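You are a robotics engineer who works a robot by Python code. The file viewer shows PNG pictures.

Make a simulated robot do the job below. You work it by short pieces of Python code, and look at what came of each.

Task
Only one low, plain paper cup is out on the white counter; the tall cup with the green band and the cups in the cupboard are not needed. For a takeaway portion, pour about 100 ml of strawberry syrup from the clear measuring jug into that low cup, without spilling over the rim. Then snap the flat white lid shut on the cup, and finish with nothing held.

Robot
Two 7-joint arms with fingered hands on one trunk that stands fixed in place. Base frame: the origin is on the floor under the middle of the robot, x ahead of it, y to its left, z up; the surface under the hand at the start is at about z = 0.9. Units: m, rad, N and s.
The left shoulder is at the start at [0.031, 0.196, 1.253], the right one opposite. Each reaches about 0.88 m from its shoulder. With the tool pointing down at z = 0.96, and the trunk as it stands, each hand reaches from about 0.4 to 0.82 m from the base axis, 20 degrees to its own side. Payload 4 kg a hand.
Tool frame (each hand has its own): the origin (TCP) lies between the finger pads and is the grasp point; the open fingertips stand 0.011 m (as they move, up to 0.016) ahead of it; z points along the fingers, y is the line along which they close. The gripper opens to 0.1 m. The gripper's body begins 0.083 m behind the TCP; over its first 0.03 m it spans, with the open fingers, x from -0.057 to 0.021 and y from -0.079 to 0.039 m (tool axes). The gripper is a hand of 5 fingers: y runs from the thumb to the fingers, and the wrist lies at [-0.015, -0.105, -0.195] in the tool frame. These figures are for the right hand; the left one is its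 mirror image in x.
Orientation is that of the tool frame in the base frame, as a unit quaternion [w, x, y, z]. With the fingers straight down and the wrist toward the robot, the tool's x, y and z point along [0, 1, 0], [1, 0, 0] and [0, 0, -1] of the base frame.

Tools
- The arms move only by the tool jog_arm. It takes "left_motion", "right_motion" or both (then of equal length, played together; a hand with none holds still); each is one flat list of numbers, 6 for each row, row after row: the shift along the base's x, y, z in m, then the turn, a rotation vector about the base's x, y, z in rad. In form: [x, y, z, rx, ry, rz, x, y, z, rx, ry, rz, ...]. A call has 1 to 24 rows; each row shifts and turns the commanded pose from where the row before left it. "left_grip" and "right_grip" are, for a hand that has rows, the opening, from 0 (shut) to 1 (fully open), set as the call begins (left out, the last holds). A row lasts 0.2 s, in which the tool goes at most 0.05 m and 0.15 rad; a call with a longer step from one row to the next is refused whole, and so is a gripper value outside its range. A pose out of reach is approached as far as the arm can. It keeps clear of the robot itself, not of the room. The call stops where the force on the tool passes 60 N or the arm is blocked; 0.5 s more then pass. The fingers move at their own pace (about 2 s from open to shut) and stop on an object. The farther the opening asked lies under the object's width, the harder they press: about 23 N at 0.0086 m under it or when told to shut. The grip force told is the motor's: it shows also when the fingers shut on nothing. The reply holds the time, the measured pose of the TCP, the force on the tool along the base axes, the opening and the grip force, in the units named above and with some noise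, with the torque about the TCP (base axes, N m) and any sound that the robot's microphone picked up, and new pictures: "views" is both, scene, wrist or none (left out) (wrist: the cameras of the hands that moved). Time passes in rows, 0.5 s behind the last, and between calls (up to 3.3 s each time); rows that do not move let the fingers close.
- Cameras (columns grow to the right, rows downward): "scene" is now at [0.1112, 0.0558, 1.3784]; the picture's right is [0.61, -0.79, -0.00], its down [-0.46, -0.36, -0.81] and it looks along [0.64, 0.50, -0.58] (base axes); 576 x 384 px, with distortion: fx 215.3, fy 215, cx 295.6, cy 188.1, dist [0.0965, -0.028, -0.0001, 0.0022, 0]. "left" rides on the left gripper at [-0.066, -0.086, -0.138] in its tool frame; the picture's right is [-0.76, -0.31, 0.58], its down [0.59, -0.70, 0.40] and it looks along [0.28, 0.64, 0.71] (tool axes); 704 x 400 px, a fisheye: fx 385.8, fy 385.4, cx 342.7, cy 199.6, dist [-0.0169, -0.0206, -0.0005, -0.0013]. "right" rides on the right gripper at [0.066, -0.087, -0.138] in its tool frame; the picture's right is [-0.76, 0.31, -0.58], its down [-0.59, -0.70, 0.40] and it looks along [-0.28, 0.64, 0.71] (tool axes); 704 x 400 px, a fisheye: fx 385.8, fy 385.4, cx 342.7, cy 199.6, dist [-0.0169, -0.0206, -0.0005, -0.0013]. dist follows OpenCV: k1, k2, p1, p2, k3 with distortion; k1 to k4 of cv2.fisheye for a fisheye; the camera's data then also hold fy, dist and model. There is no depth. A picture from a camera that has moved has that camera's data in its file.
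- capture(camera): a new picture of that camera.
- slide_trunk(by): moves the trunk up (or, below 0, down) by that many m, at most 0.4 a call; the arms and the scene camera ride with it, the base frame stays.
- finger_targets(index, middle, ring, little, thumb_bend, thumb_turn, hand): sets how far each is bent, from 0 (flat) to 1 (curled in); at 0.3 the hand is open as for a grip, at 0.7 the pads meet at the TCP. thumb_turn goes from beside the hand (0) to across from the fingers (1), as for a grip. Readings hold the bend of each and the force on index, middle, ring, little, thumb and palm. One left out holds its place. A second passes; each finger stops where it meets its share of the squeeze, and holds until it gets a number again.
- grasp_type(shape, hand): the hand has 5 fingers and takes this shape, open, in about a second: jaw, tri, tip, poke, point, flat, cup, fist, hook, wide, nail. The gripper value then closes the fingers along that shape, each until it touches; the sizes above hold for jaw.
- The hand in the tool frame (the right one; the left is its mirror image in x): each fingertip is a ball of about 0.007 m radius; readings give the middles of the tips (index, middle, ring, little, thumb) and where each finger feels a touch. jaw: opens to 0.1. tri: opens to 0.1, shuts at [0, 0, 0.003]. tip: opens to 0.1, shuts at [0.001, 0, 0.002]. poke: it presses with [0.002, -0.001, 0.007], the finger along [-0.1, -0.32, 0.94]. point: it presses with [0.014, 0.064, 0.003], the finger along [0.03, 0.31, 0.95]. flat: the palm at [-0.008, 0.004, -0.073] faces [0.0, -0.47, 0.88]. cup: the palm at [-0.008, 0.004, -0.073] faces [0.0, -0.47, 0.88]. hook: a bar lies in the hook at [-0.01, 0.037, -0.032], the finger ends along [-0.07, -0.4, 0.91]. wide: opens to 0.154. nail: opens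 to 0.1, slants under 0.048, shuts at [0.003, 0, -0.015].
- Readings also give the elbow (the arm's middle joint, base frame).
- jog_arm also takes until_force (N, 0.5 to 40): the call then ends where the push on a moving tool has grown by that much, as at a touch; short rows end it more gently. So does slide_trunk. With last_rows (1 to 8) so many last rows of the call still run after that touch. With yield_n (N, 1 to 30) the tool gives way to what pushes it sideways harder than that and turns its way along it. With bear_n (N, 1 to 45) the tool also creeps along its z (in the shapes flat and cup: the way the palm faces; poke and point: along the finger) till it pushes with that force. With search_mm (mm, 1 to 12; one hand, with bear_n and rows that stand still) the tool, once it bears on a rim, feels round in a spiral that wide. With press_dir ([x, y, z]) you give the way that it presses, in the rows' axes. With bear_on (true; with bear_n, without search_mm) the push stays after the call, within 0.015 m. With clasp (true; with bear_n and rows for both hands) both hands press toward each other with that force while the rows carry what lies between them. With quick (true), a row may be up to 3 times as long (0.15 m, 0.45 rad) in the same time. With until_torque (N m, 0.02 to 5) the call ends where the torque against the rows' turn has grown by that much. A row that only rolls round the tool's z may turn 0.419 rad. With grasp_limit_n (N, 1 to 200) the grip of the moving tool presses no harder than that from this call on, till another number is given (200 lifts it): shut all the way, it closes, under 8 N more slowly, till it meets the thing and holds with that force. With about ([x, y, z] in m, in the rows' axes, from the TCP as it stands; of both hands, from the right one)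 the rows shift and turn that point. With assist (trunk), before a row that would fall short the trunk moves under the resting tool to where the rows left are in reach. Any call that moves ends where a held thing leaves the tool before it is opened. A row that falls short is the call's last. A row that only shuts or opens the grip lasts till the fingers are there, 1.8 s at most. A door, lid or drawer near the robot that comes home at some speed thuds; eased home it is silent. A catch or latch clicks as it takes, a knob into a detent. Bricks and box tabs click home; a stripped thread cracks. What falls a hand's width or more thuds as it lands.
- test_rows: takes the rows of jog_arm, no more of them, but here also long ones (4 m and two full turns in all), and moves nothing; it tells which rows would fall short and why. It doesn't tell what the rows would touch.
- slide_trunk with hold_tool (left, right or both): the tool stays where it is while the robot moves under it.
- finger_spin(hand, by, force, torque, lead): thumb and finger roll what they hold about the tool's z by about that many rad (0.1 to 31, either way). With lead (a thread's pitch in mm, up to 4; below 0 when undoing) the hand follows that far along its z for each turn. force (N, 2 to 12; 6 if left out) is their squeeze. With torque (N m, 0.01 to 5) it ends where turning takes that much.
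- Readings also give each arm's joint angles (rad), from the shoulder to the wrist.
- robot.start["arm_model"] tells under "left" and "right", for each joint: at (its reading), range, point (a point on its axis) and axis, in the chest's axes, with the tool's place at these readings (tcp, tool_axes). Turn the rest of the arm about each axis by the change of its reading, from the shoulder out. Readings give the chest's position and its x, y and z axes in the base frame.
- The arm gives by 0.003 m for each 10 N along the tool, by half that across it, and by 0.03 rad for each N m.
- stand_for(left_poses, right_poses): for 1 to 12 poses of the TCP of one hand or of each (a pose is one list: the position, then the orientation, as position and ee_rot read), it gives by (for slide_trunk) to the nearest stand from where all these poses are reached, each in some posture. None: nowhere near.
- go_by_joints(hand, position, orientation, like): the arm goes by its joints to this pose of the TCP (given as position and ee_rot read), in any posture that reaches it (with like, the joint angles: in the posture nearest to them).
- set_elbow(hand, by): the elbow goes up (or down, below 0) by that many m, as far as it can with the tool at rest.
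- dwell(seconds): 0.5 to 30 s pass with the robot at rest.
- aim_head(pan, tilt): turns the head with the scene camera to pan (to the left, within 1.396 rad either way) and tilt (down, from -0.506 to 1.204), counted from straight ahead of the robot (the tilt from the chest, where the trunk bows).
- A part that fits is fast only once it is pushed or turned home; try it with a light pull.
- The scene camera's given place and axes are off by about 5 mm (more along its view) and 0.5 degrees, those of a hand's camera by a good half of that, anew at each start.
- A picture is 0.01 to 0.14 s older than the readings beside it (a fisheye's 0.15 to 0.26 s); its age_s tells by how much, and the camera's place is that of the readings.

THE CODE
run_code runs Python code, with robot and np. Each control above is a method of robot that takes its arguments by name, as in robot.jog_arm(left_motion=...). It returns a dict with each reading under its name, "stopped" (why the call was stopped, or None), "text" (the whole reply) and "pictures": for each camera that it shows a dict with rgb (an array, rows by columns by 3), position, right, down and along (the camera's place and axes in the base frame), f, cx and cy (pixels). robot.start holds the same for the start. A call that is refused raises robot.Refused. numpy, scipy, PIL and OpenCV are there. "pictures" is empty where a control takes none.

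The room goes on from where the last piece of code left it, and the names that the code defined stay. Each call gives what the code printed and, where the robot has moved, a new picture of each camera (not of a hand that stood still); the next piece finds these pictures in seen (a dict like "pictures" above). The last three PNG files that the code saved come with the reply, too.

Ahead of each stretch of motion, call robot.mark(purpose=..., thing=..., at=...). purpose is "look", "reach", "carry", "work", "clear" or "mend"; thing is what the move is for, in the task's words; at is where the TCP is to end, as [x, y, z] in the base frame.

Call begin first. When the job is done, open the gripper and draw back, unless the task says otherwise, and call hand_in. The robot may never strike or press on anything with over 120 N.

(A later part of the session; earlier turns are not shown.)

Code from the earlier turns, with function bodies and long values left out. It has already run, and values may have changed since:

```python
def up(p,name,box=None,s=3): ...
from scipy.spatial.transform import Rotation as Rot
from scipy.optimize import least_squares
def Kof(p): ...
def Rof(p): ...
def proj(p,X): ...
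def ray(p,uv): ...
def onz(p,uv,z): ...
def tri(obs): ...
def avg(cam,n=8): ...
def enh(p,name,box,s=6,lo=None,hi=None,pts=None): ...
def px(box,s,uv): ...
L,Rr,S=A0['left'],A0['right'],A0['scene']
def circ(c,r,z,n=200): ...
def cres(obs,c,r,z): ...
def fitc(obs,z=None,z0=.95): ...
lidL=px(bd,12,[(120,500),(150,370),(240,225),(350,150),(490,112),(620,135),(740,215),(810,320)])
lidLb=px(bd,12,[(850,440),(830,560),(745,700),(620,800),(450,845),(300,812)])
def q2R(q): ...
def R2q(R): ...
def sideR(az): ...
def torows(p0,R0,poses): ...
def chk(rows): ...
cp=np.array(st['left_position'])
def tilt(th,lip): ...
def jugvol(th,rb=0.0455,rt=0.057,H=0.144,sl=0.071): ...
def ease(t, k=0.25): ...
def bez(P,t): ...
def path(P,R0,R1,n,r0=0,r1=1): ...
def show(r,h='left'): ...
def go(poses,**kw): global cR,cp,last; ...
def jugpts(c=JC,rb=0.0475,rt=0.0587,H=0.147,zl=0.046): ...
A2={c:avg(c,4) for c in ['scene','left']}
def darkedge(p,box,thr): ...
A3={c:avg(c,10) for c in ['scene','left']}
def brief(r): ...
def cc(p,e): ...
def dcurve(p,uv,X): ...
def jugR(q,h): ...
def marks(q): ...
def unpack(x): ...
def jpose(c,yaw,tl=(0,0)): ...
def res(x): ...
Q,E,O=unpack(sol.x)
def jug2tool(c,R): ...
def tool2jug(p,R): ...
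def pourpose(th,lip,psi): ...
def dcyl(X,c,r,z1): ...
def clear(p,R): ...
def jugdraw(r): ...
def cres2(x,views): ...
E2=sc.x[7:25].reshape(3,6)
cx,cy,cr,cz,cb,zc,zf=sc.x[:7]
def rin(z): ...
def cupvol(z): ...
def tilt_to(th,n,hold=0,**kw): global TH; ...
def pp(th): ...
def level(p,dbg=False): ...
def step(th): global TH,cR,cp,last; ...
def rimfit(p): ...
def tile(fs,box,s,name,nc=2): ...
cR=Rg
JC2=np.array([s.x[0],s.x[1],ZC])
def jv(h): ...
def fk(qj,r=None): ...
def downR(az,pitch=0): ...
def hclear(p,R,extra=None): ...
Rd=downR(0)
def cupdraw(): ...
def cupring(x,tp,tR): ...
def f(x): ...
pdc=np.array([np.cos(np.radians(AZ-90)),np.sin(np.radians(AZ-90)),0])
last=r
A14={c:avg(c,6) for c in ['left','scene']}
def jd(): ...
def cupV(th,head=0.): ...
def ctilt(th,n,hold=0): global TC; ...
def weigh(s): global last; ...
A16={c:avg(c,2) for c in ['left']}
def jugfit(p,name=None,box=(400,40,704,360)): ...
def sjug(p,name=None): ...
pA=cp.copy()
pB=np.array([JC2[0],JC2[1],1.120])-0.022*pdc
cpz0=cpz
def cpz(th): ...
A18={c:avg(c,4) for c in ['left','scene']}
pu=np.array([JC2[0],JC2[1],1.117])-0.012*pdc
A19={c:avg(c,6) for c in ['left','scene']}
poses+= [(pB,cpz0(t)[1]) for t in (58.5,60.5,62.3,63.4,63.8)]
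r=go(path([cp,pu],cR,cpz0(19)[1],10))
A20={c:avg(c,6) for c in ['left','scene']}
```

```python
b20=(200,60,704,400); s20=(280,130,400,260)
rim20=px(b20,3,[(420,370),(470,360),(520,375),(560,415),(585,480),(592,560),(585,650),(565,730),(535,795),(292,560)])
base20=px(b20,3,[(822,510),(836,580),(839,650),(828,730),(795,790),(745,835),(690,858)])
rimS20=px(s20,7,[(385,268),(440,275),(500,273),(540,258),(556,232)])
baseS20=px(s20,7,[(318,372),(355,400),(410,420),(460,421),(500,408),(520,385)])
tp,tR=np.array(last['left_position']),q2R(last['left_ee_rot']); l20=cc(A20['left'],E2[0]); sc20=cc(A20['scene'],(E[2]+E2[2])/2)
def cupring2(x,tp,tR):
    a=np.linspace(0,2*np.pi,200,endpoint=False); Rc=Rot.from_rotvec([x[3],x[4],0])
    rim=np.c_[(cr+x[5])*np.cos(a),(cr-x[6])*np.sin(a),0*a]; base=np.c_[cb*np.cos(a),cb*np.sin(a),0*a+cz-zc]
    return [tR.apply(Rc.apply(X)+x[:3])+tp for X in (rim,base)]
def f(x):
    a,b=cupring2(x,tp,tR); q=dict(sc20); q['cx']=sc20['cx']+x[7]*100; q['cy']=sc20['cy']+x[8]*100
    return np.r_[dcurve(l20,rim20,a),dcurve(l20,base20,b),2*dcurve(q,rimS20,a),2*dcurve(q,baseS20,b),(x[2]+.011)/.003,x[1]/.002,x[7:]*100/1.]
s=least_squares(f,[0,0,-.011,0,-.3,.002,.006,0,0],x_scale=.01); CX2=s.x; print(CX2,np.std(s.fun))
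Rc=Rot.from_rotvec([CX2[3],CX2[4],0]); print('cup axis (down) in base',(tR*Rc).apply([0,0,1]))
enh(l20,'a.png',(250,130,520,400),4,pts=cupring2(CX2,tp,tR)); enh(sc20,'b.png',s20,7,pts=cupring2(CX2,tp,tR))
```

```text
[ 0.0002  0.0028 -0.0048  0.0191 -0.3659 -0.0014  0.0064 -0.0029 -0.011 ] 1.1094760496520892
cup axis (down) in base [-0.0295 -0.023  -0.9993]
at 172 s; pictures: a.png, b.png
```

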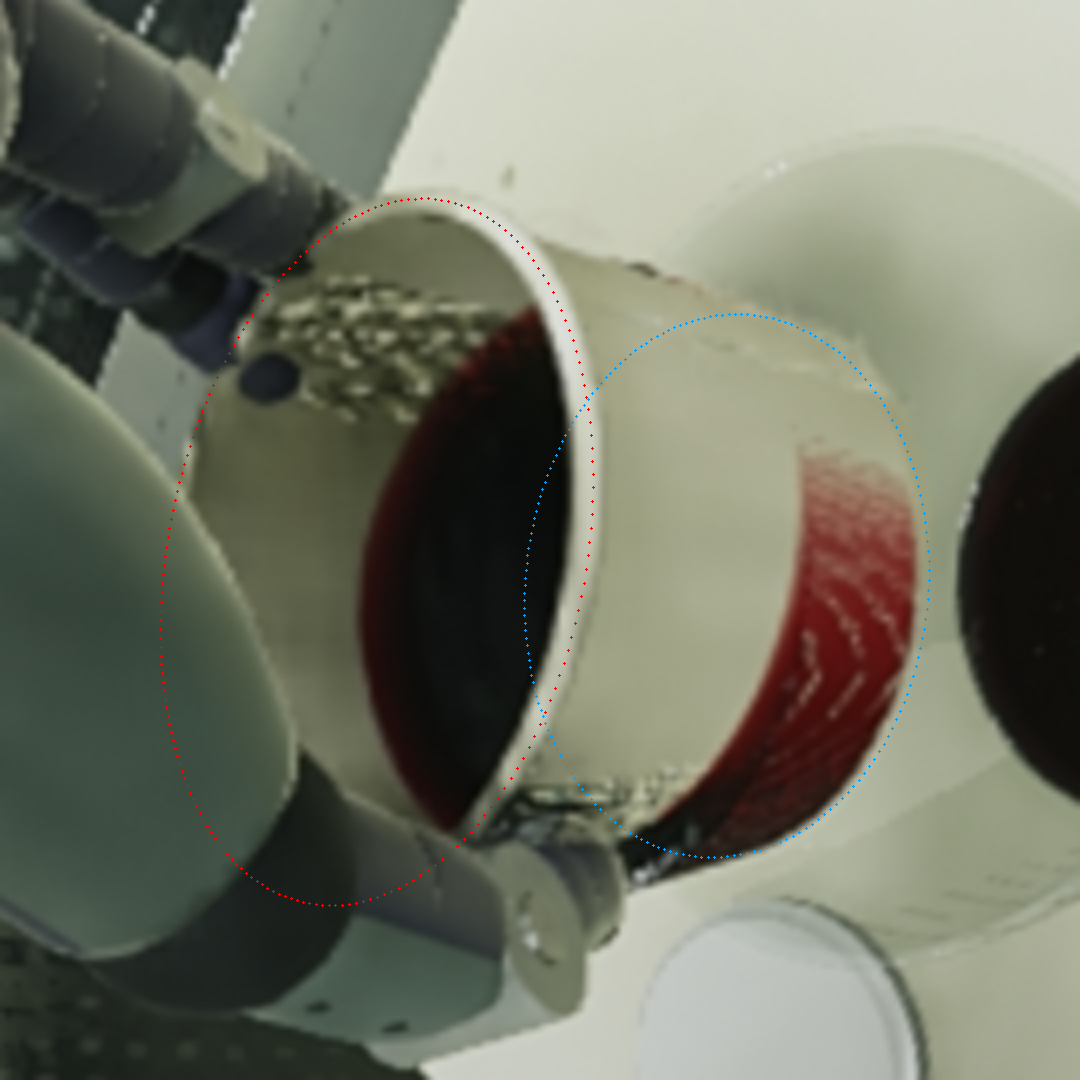

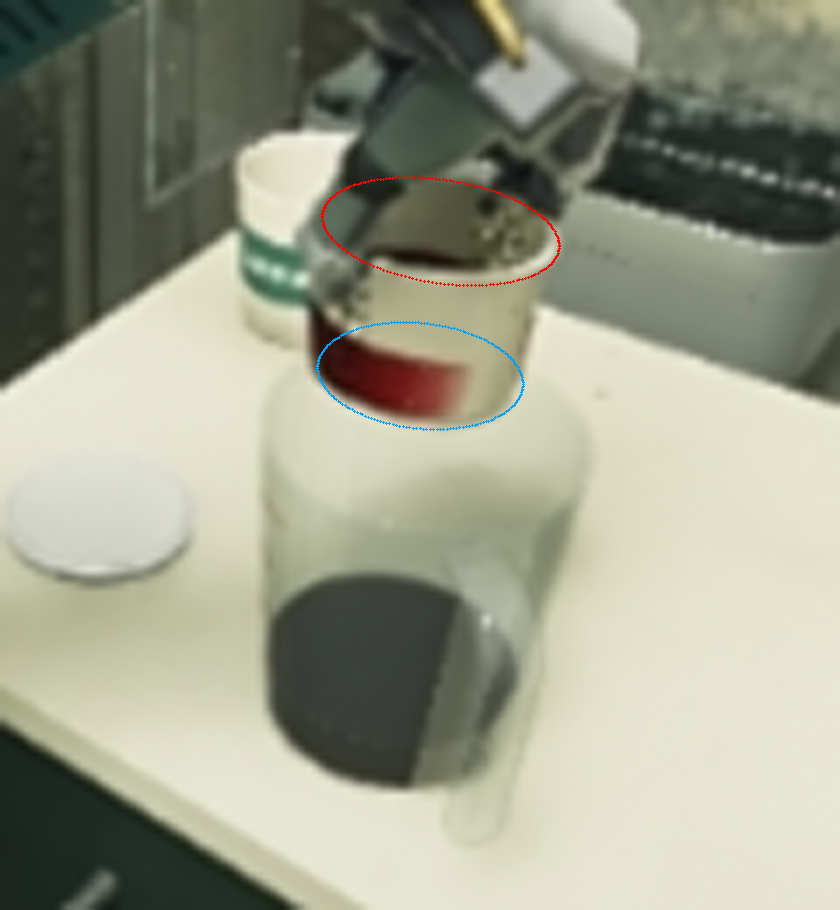

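```python
Rset=Rot.from_rotvec([0,0,np.radians(20)])*cpz0(20.5)[1]
psc=np.array([0.757,0.229,0.954]); pab=psc+[0,0,0.012]
cupc=np.concatenate(cupring2(CX2,np.zeros(3),Rot.identity()))
poses=path([cp,cp+[0.13,0,0.035],pab+[-0.01,0,0.14],pab],cR,Rset,17,0,0.8)
print(np.min([hclear(p,R,cupc) for p,R in poses],0),robot.test_rows(left_motion=torows(cp,cR,poses+[(psc,Rset)]))['text'])
robot.mark(purpose='carry',thing='low paper cup',at=[float(v) for v in psc])
r=go(poses); print(r['left_ft_force'],r['left_elbow'],r['left_grip_width'])
r=go([(cp+[0,0,-0.003*(i+1)],cR) for i in range(7)],until_force=1.8); brief(r)
```

```text
[0.0108 0.0151 0.0933 0.0616] every row is in reach
left fingertips at the last pose, as now bent (base frame): [[0.8, 0.222, 0.948], [0.797, 0.239, 0.953], [0.738, 0.232, 1.013], [0.74, 0.238, 1.022], [0.716, 0.23, 0.951]]
rows (17, np.float64(0.02587968214723786), np.float64(0.03431728041432942))
err [ 0.0006 -0.0001 -0.0006] [ 0.0034  0.0003 -0.0014]
[1.0, -0.2, -1.1] [0.3478, 0.2699, 1.1405] 0.0684
rows (7, np.float64(0.0030000000000000027), np.float64(0.0))
err [0. 0. 0.] [0. 0. 0.]
t: 180.5
left_position: [0.7567, 0.2283, 0.9539]
left_ee_rot: [-0.127, 0.696, 0.695, 0.127]
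left_ft_force: [-0.3, -0.4, -0.8]
left_moment: [0.01, -0.03, 0.0]
left_grip_width: 0.0684
left_grip_force: 4.9
left_shape: tri
left_bend: [0.41, 0.43, 1.0, 1.0, 0.43, 0.99]
left_finger forces: [2.5, 2.3, 0.0, 0.0, 4.8, 0.0]
left_fingertips: [[-0.0095, 0.0427, 0.0033], [0.0089, 0.0404, 0.0042], [0.0231, -0.0187, -0.0536], [0.0318, -0.0166, -0.0606], [-0.0001, -0.0412, 0.0027]]
left_touch: [[-0.0077, 0.035, -0.0113], [0.0093, 0.035, 0.0024], -, -, [0.0005, -0.0358, 0.0024]]
left_joint angles: [1.194, 0.279, -0.909, 0.817, 0.363, -1.164, 0.347]
left_elbow: [0.3446, 0.2683, 1.1332]
left joints allow a turn about the tool's z of: [0.698, -0.698]
stopped in row 6 (left hand): the force on the tool changed by as much as was asked; the commanded pose now lies on the row's line, as far along as the tool got
at 180 s; pictures: scene, left
```

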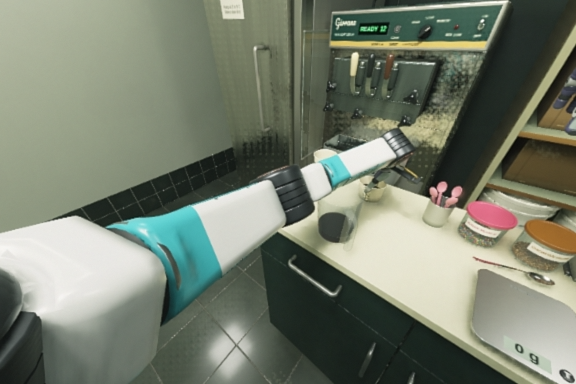

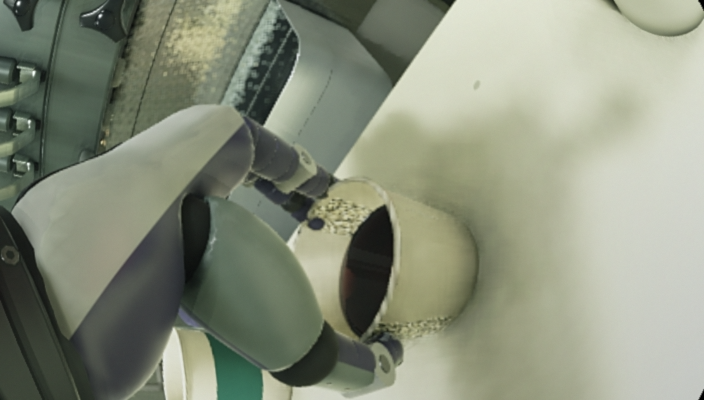

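```python
cR=Rset
pup=np.array([0.757,0.229,1.01])
robot.mark(purpose='clear',thing='low paper cup',at=[float(v) for v in pup])
r=go([(cp+[0,0,-0.001],cR)]*5+path([cp,pup],cR,Rd,7,0.35,1.0),left_grip=1.0); brief(r)
A21={c:avg(c,8) for c in ['left','right','scene']}
enh(A21['left'],'a.png',(300,190,520,400),5)
enh(A21['right'],'b.png',(0,40,200,200),6)
enh(A21['scene'],'c.png',(280,130,420,260),7)
```

```text
rows (12, np.float64(0.010686698876632636), np.float64(0.10484761806852383))
err [0.0018 0.0009 0.0014] [-0.     -0.0028  0.0014]
t: 183.4
left_position: [0.7588, 0.2299, 1.0114]
left_ee_rot: [0.001, 0.707, 0.708, 0.001]
left_ft_force: [-0.4, 0.2, 0.1]
left_moment: [0.04, 0.02, 0.0]
left_grip_width: 0.0994
left_grip_force: 0.1
left_shape: tri
left_bend: [0.3, 0.3, 0.94, 0.96, 0.28, 0.97]
left_finger forces: [0.1, 0.0, 0.0, 0.0, 0.0, 0.1]
left_fingertips: [[-0.0091, 0.0566, 0.0], [0.009, 0.0572, 0.0041], [0.0234, -0.0173, -0.0405], [0.0333, -0.0157, -0.0487], [0.0, -0.0582, 0.003]]
left_joint angles: [1.215, 0.356, -0.691, 0.867, 0.642, -1.189, 0.251]
left_elbow: [0.3464, 0.2971, 1.1478]
left joints allow a turn about the tool's z of: [0.524, -1.047]
at 183 s; pictures: scene, left, a.png, b.png, c.png
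```

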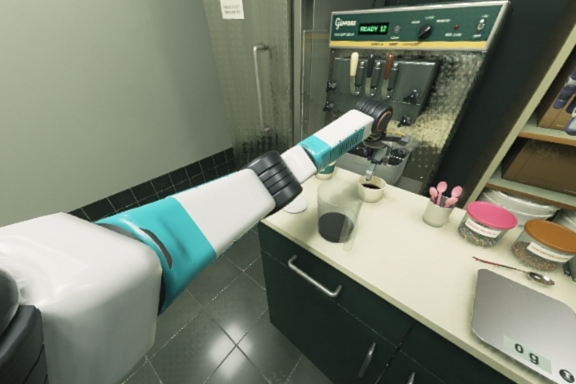

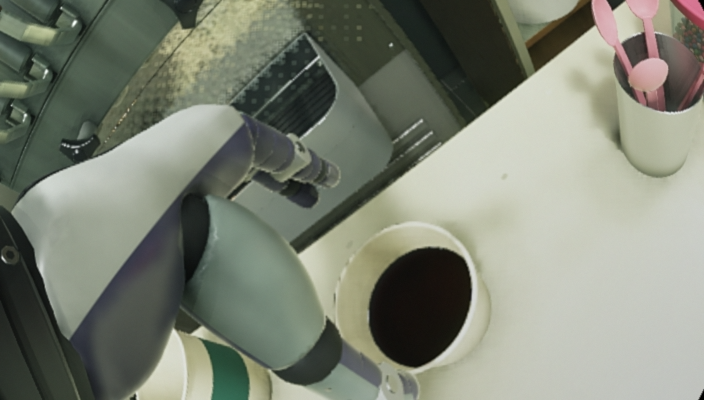

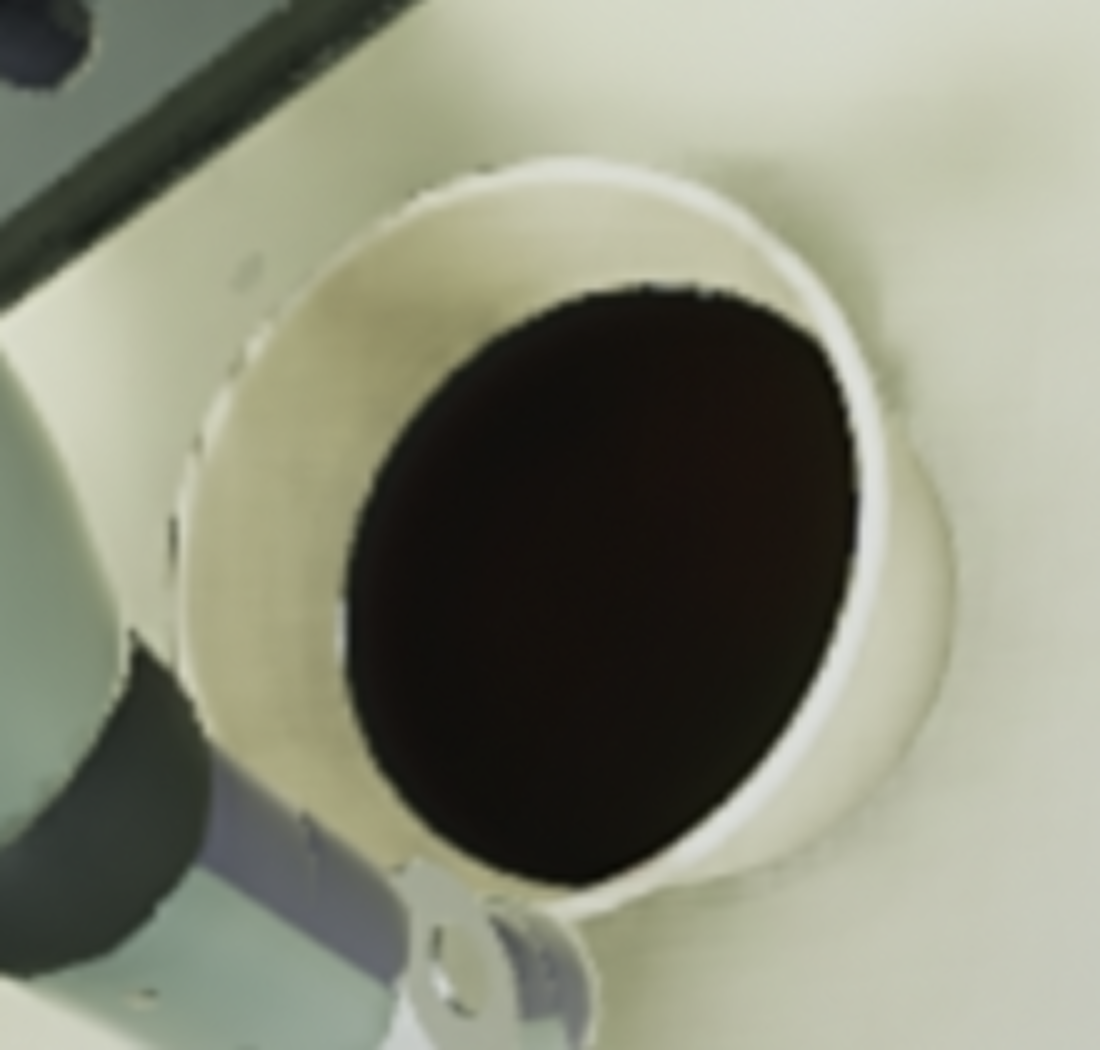

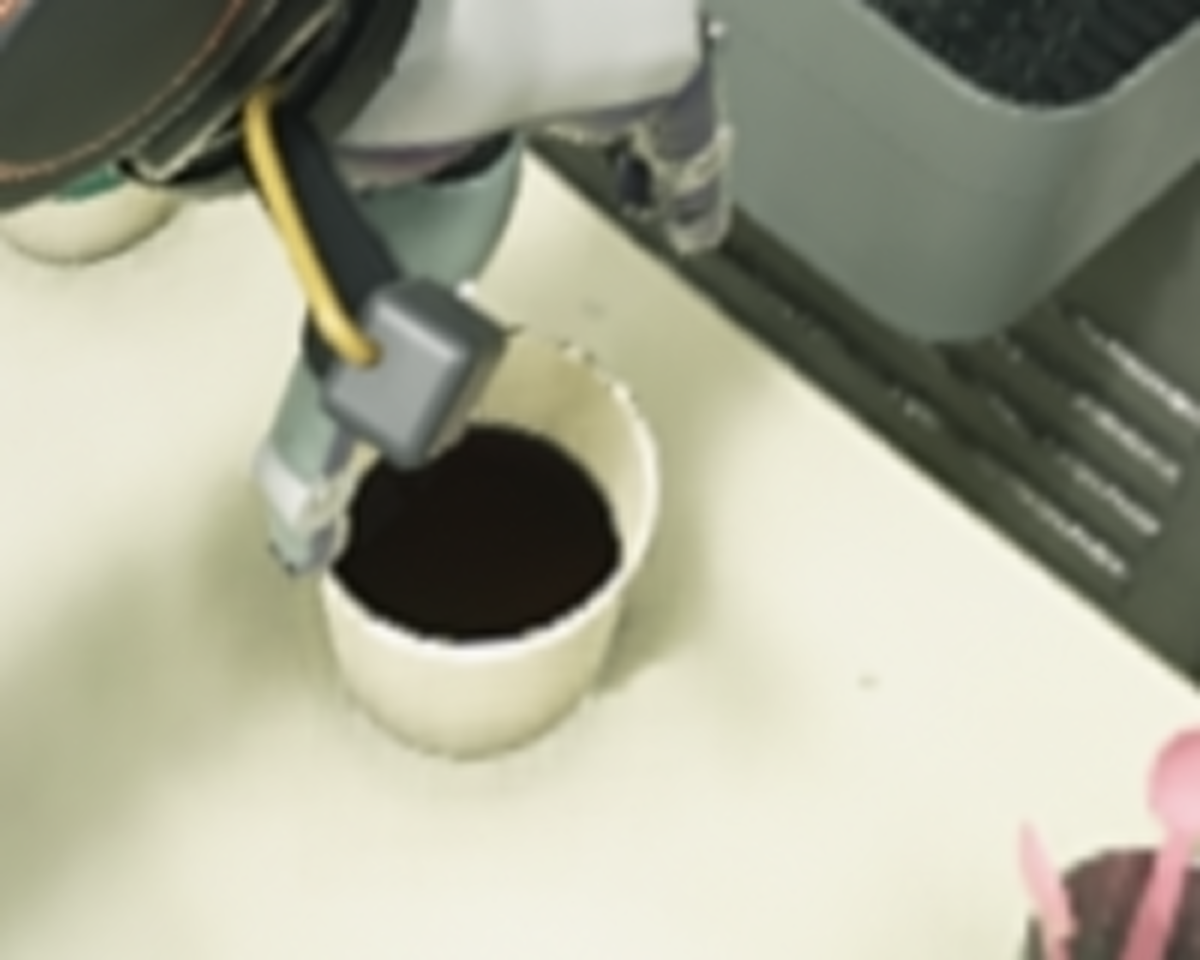

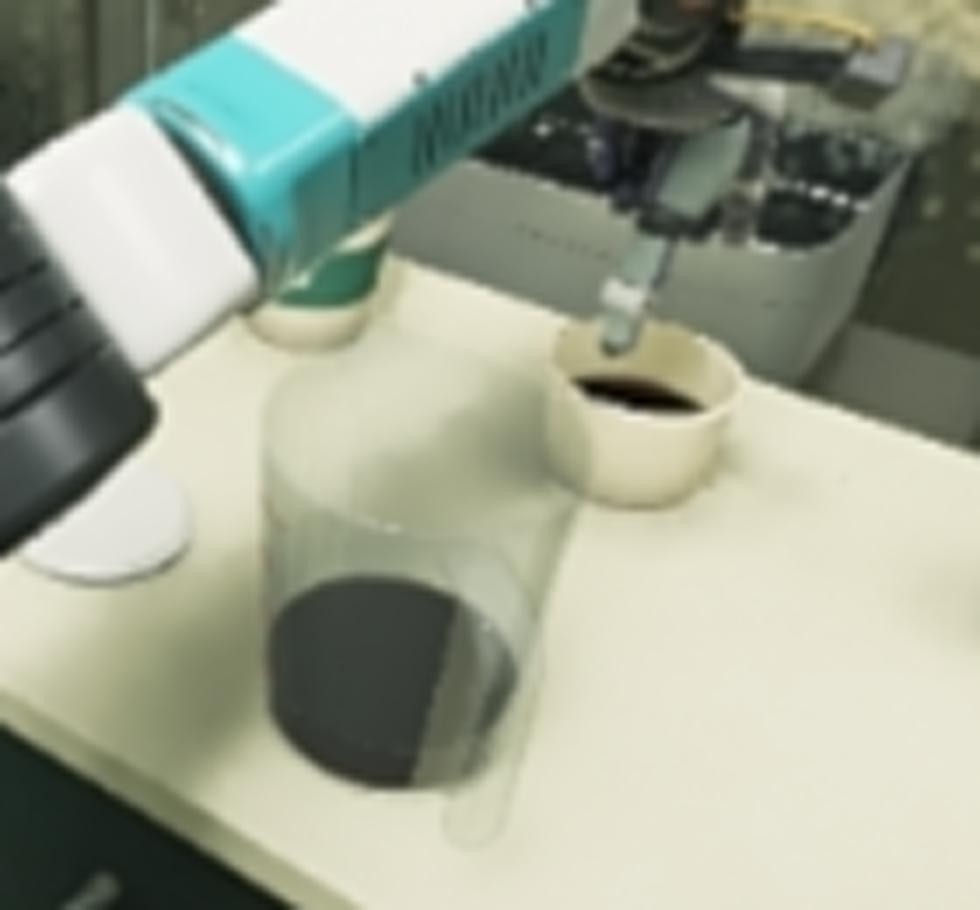

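```python
b21=(300,190,520,400); r21=(0,40,200,200)
rim21=px(b21,5,[(183,620),(185,500),(225,400),(300,295),(400,215),(490,180),(570,170),(660,188),(745,228),(815,300),(860,390),(874,490),(862,590),(830,680),(780,760),(710,835),(640,885),(580,908)])
liq21=px(b21,5,[(800,325),(740,296),(610,291),(530,318),(450,372),(390,445),(355,530),(346,680),(368,760),(420,830),(490,872),(560,886)])
base21=px(b21,5,[(945,510),(958,590),(945,680),(905,755),(850,815),(790,860)])
rimR21=px(r21,6,[(620,400),(648,450),(655,500),(635,565),(590,615),(530,643),(460,652),(390,633),(340,590)])
liqR21=px(r21,6,[(480,424),(530,432),(575,460),(605,497),(620,540),(345,520)])
baseR21=px(r21,6,[(360,715),(410,748),(465,758),(520,748),(570,715)])
l21=cc(A21['left'],E2[0]); rr21=cc(A21['right'],E2[1])
def fc(x,q,rim,liq,base): 
    return np.r_[dcurve(q,rim,circ(x[:2],cr,cz+x[3])),dcurve(q,liq,circ(x[:2],rin(x[2]),x[2]+x[3])),.5*dcurve(q,base,circ(x[:2],cb,zc+x[3])),x[3]/.003]
for q,a,b,c in [(l21,rim21,liq21,base21),(rr21,rimR21,liqR21,baseR21)]:
    s=least_squares(fc,[.757,.229,.929,0],args=(q,a,b,c),x_scale=.01); print(s.x,np.std(s.fun),'vol',cupvol(s.x[2]))
s=least_squares(fc,[.757,.229,.929,0],args=(l21,rim21,liq21,base21),x_scale=.01); C21=s.x
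print('jug',sjug(A21['scene']))
enh(l21,'a.png',b21,5,pts=[circ(C21,cr,cz+C21[3]),circ(C21,rin(C21[2]),C21[2]+C21[3]),circ(C21,cb,zc+C21[3])])
enh(A18['left'],'b.png',(535,255,635,365),9,90,230)
enh(A3['left'],'c.png',(0,60,80,220),7,170,255)
```

```text
[ 0.7591  0.2297  0.9308 -0.0033] 0.7478946227194011 vol 106.99859701311694
[ 0.7607  0.2316  0.928  -0.0024] 0.5985167182177511 vol 93.4407146113825
jug (array([0.5362, 0.2405, 0.0314]), np.float64(205.0), np.float64(0.06))
at 183 s; pictures: a.png, b.png, c.png
```

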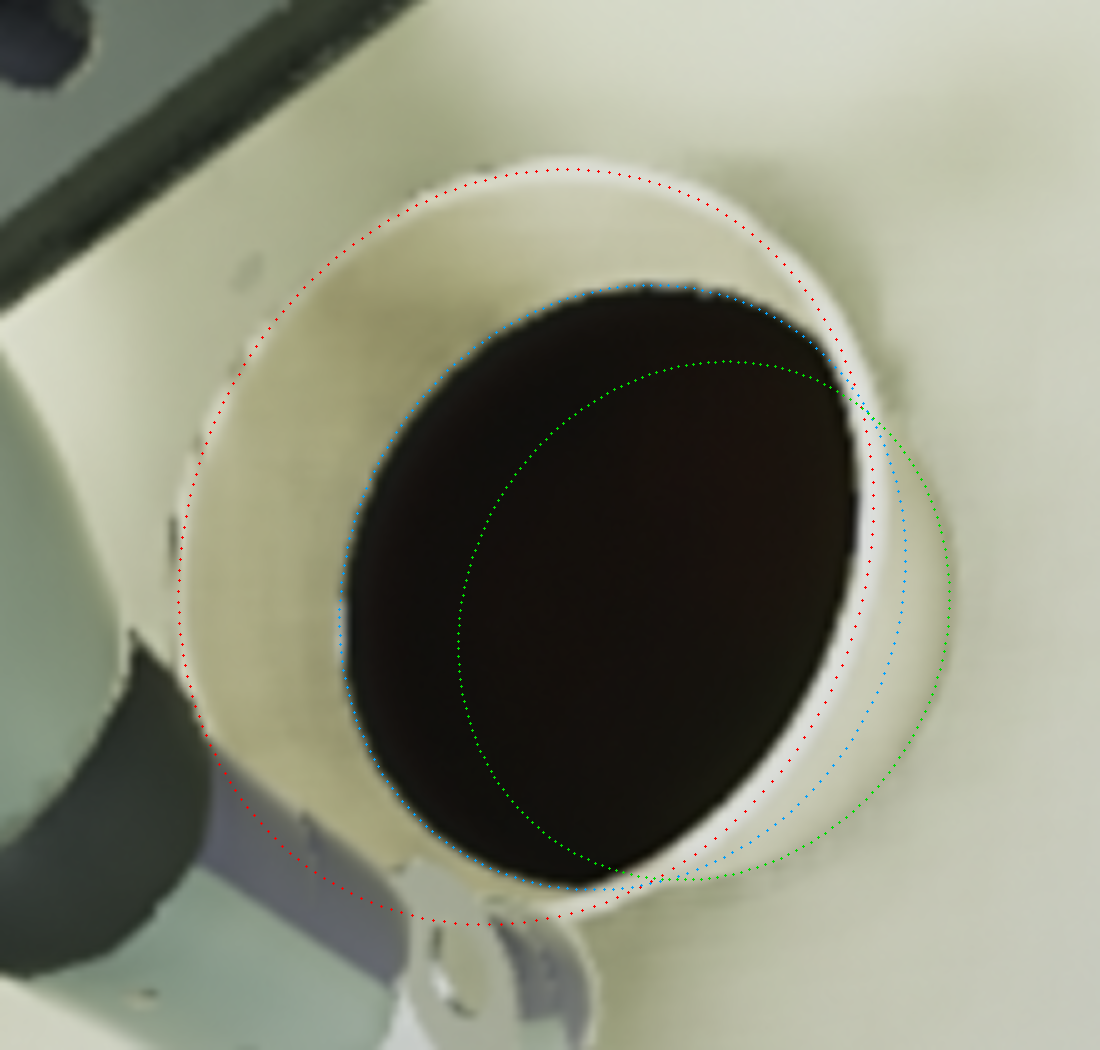

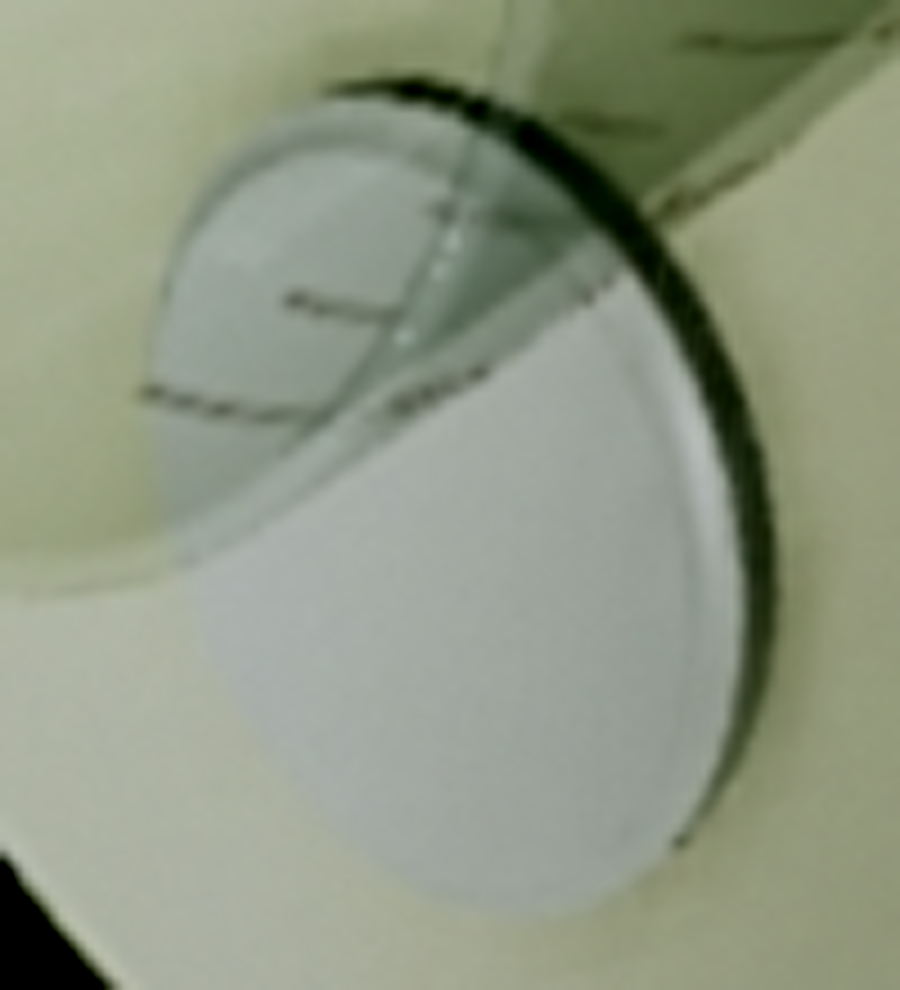

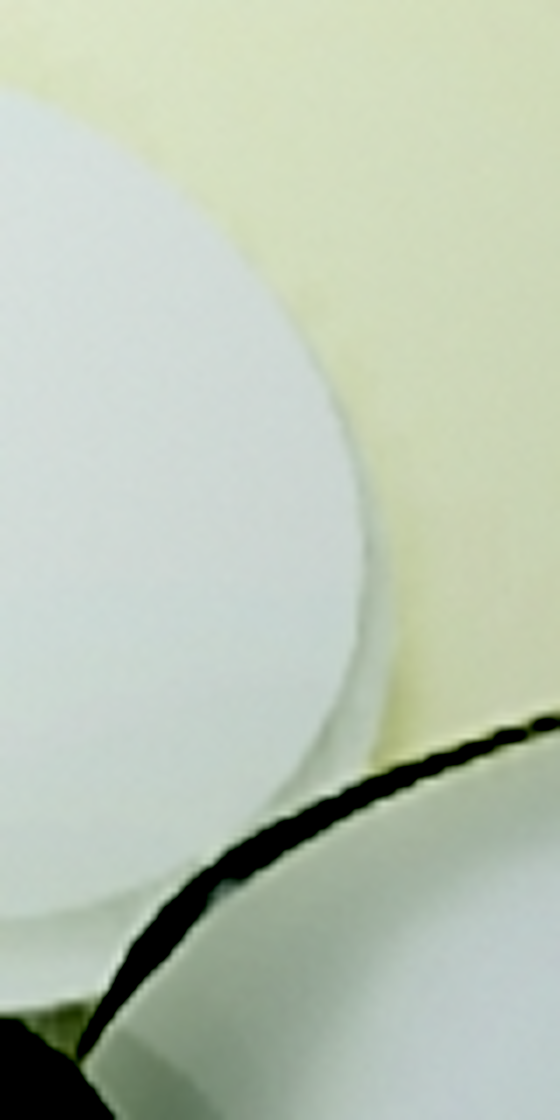

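```python
b18=(535,255,635,365); b3=(0,60,80,220)
bot18=px(b18,9,[(400,74),(480,92),(560,140),(640,210),(705,300),(755,420),(777,560),(770,680),(740,770)])
sk18=px(b18,9,[(400,103),(480,122),(550,168),(620,245),(680,340),(725,460),(745,590),(738,700),(710,790)])
top18=px(b18,9,[(165,300),(215,190),(290,140),(360,135),(610,330),(665,450),(695,570),(698,680),(675,790),(200,600),(260,730),(340,840),(430,902),(520,915),(155,430)])
top3=px(b3,7,[(10,88),(100,130),(200,205),(290,310),(345,420),(366,540),(358,640),(325,740),(260,820),(170,875),(80,908),(10,920)])
bot3=px(b3,7,[(390,540),(397,620),(388,710),(370,765),(80,995),(10,1015)])
lidS=px((230,120),5,[(262,440),(285,458),(320,467),(355,460),(380,440)])
views=[(cc(L,E2[0]),dict(top=lidL,bot=lidLb)),(cc(A18['left'],E2[0]),dict(bot=bot18,sk=sk18,top=top18)),(cc(A3['left'],E2[0]),dict(top=top3,bot=bot3))]
def fl(x):
    C=dict(bot=circ(x[:2],x[2],x[6]),sk=circ(x[:2],x[2],x[6]+x[3]),top=circ(x[:2],x[4],x[6]+x[5])); out=[]
    for i,(q,ob) in enumerate(views):
        q=dict(q); q['cx']+=x[7+2*i]*100; q['cy']+=x[8+2*i]*100
        for n,uv in ob.items(): out.append(dcurve(q,uv,C[n])/.4)
    out.append(x[7:]*100/1.5); out.append([(x[6]-.9005)/.0015]); return np.concatenate(out)
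s=least_squares(fl,np.r_[.563,.409,.047,.005,.044,.008,.901,np.zeros(6)],x_scale=.01); LX=s.x; print(LX,np.std(s.fun))
print(np.sqrt(np.diag(np.linalg.inv(s.jac.T@s.jac)))[:7])
enh(A16['left'],'a.png',(520,270,620,380),9,90,230)
enh(A14['left'],'b.png',(395,335,505,400),10,90,230)
enh(A2['left'],'c.png',(0,60,80,220),7,170,255)
```

```text
[ 0.5721  0.4113  0.0494  0.0041  0.0447  0.0052  0.8975  0.0279  0.0276  0.063   0.0604 -0.0143  0.0075] 1.863953822861322
[0.0008 0.0008 0.0002 0.0003 0.0002 0.0002 0.0011]
at 183 s; pictures: a.png, b.png, c.png
```

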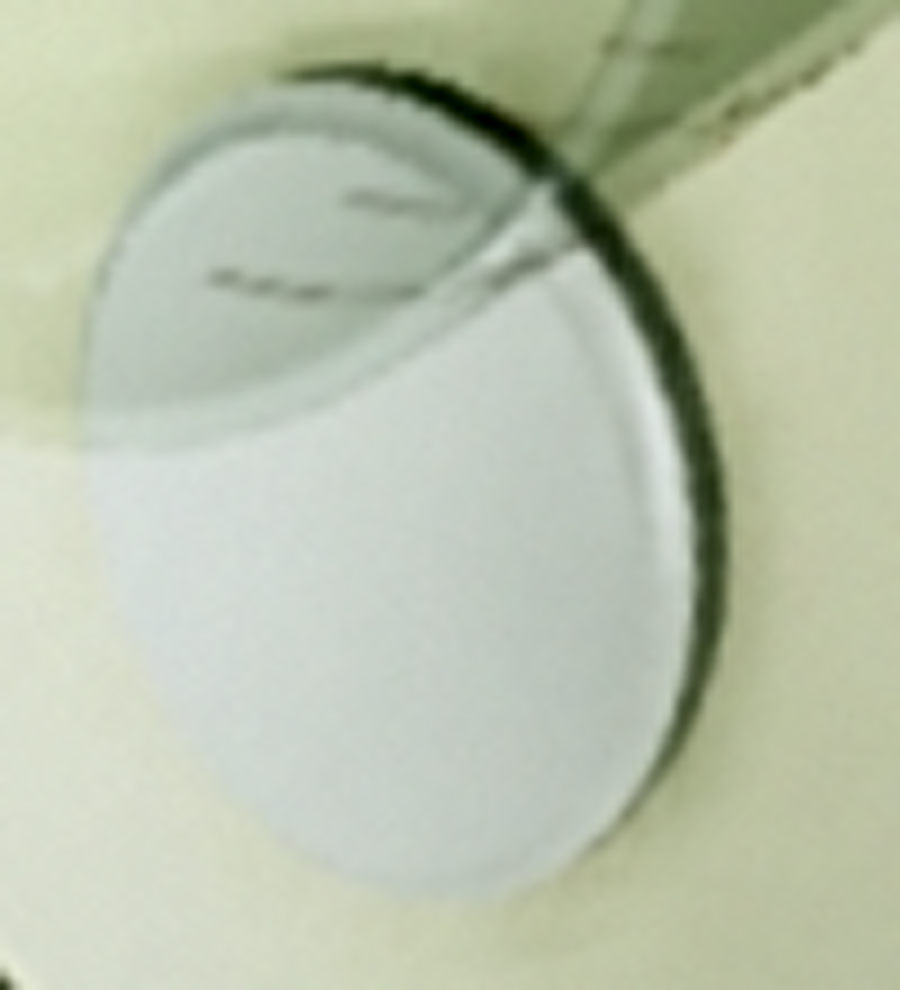

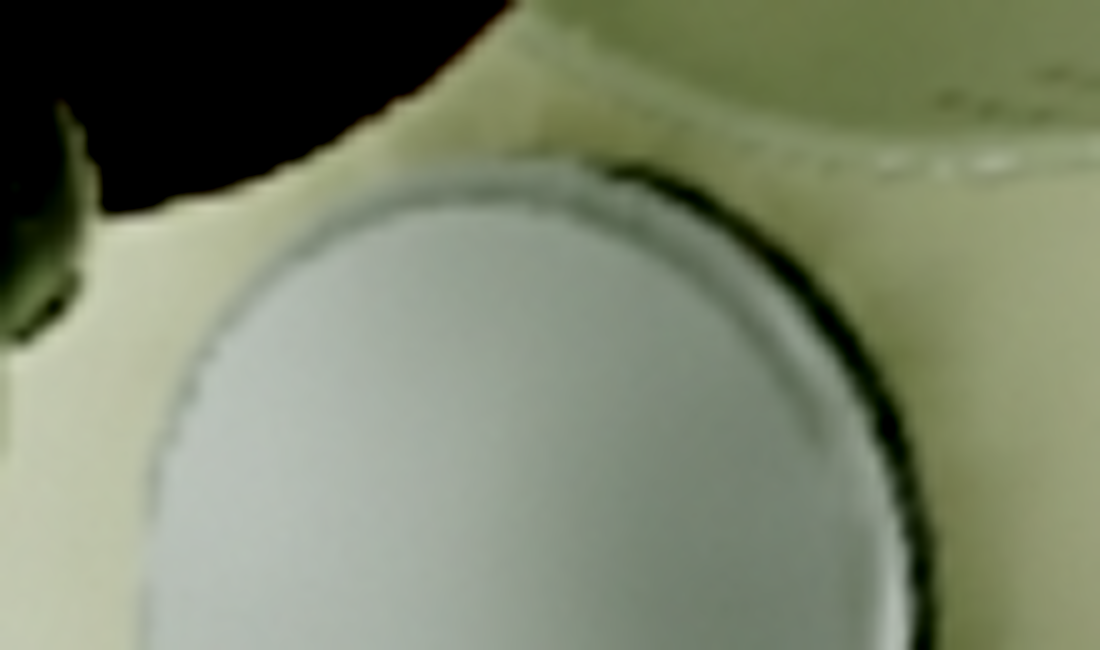

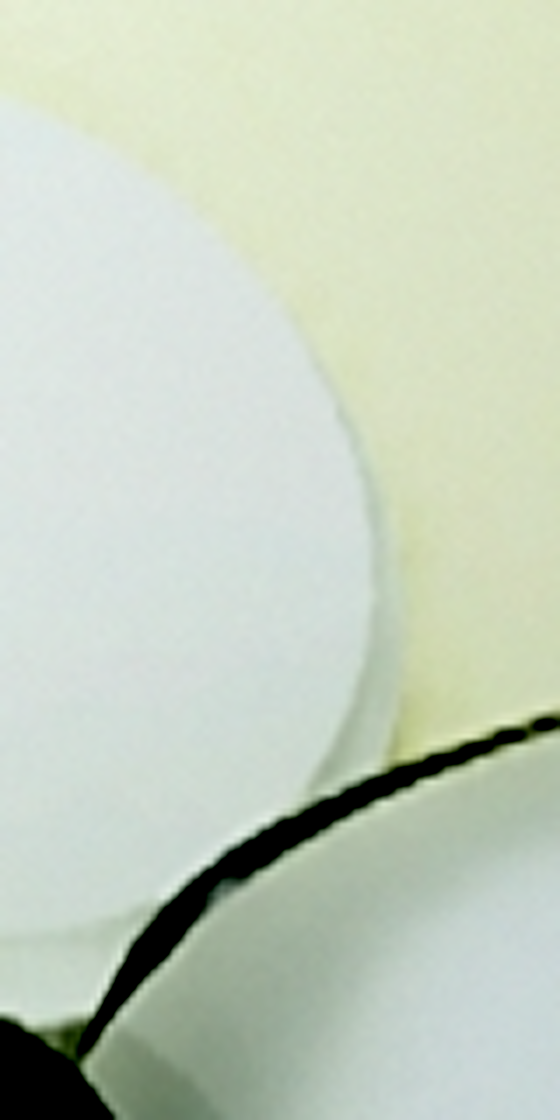

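```python
views=[(cc(L,E2[0]),dict(top=lidL)),(cc(A18['left'],E2[0]),dict(bot=sk18,top=top18)),(cc(A3['left'],E2[0]),dict(top=top3,bot=bot3))]
s=least_squares(fl,np.r_[.563,.409,.047,.005,.044,.008,.901,np.zeros(6)],x_scale=.01); LX=s.x; print(LX,np.std(s.fun))
def leanR(az,th): return Rot.from_rotvec([0,0,np.radians(az)])*Rot.from_rotvec([np.radians(th),0,0])*downR(0)
RL=leanR(-15,11)
tips=np.array([[-0.0091,0.0555,0.0005],[0.009,0.056,0.0041],[0,-0.057,0.003]]); print(RL.apply(tips))
LID=np.array([0.566,0.410,0.901]); pol=LID+[0,0,0.05]
poses=path([cp,cp+[-0.02,0.03,0.09],pol+[0.04,-0.02,0.16],pol],cR,RL,15,0.1,0.85)
print(np.min([hclear(p,R) for p,R in poses],0),hclear(LID+[0,0,.01],RL),chk(torows(cp,cR,poses)),robot.test_rows(left_motion=torows(cp,cR,poses+[(LID+[0,0,.01],RL)]))['text'])
robot.mark(purpose='reach',thing='flat white lid',at=[float(v) for v in LID+[0,0,.01]])
r=go(poses); brief(r)
A22={c:avg(c,8) for c in ['left','scene']}
enh(cc(A22['left'],E2[0]),'a.png',(300,180,540,400),5,60,230,pts=[circ(LID,.0465,.9075)])
enh(A22['scene'],'b.png',(240,130,380,250),7)
```

```text
[  0.5685   0.4119   0.0485 -30.7813   0.0442   0.0032   0.9015   0.0243   0.0127   0.0483   0.0304   0.0128   0.0163] 1.416269487843679
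[[ 0.0513 -0.0229 -0.0022]
 [ 0.0566 -0.0052 -0.0023]
 [-0.0549  0.0153 -0.0029]]
[0.0368 0.0386 0.0577 0.1241] [-0.0032  0.0605  0.0925  0.3043] (15, np.float64(0.033703424745041115), np.float64(0.03843852407277343)) every row is in reach
left fingertips at the last pose, as now bent (base frame): [[0.618, 0.388, 0.91], [0.624, 0.406, 0.91], [0.554, 0.43, 0.956], [0.557, 0.438, 0.966], [0.51, 0.427, 0.909]]
rows (15, np.float64(0.033703424745041115), np.float64(0.03843852407277343))
err [-0.0005  0.0005  0.0006] [-0.0039 -0.0033  0.0049]
t: 186.7
left_position: [0.5655, 0.4105, 0.9516]
left_ee_rot: [-0.056, 0.788, 0.608, 0.076]
left_ft_force: [-0.2, -0.9, -0.9]
left_moment: [0.0, 0.01, -0.01]
left_grip_width: 0.0994
left_grip_force: 0.1
left_shape: tri
left_bend: [0.3, 0.3, 0.94, 0.96, 0.28, 0.97]
left_finger forces: [0.0, 0.0, 0.0, 0.1, 0.0, 0.1]
left_fingertips: [[-0.0091, 0.0566, 0.0], [0.009, 0.0572, 0.0041], [0.0234, -0.0173, -0.0405], [0.0333, -0.0157, -0.0487], [0.0, -0.0582, 0.003]]
left_joint angles: [0.599, 1.061, -0.506, 1.658, 0.935, -1.075, 0.038]
left_elbow: [0.149, 0.4912, 1.1123]
left joints allow a turn about the tool's z of: [2.094, -1.745]
at 187 s; pictures: scene, left, a.png, b.png
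```

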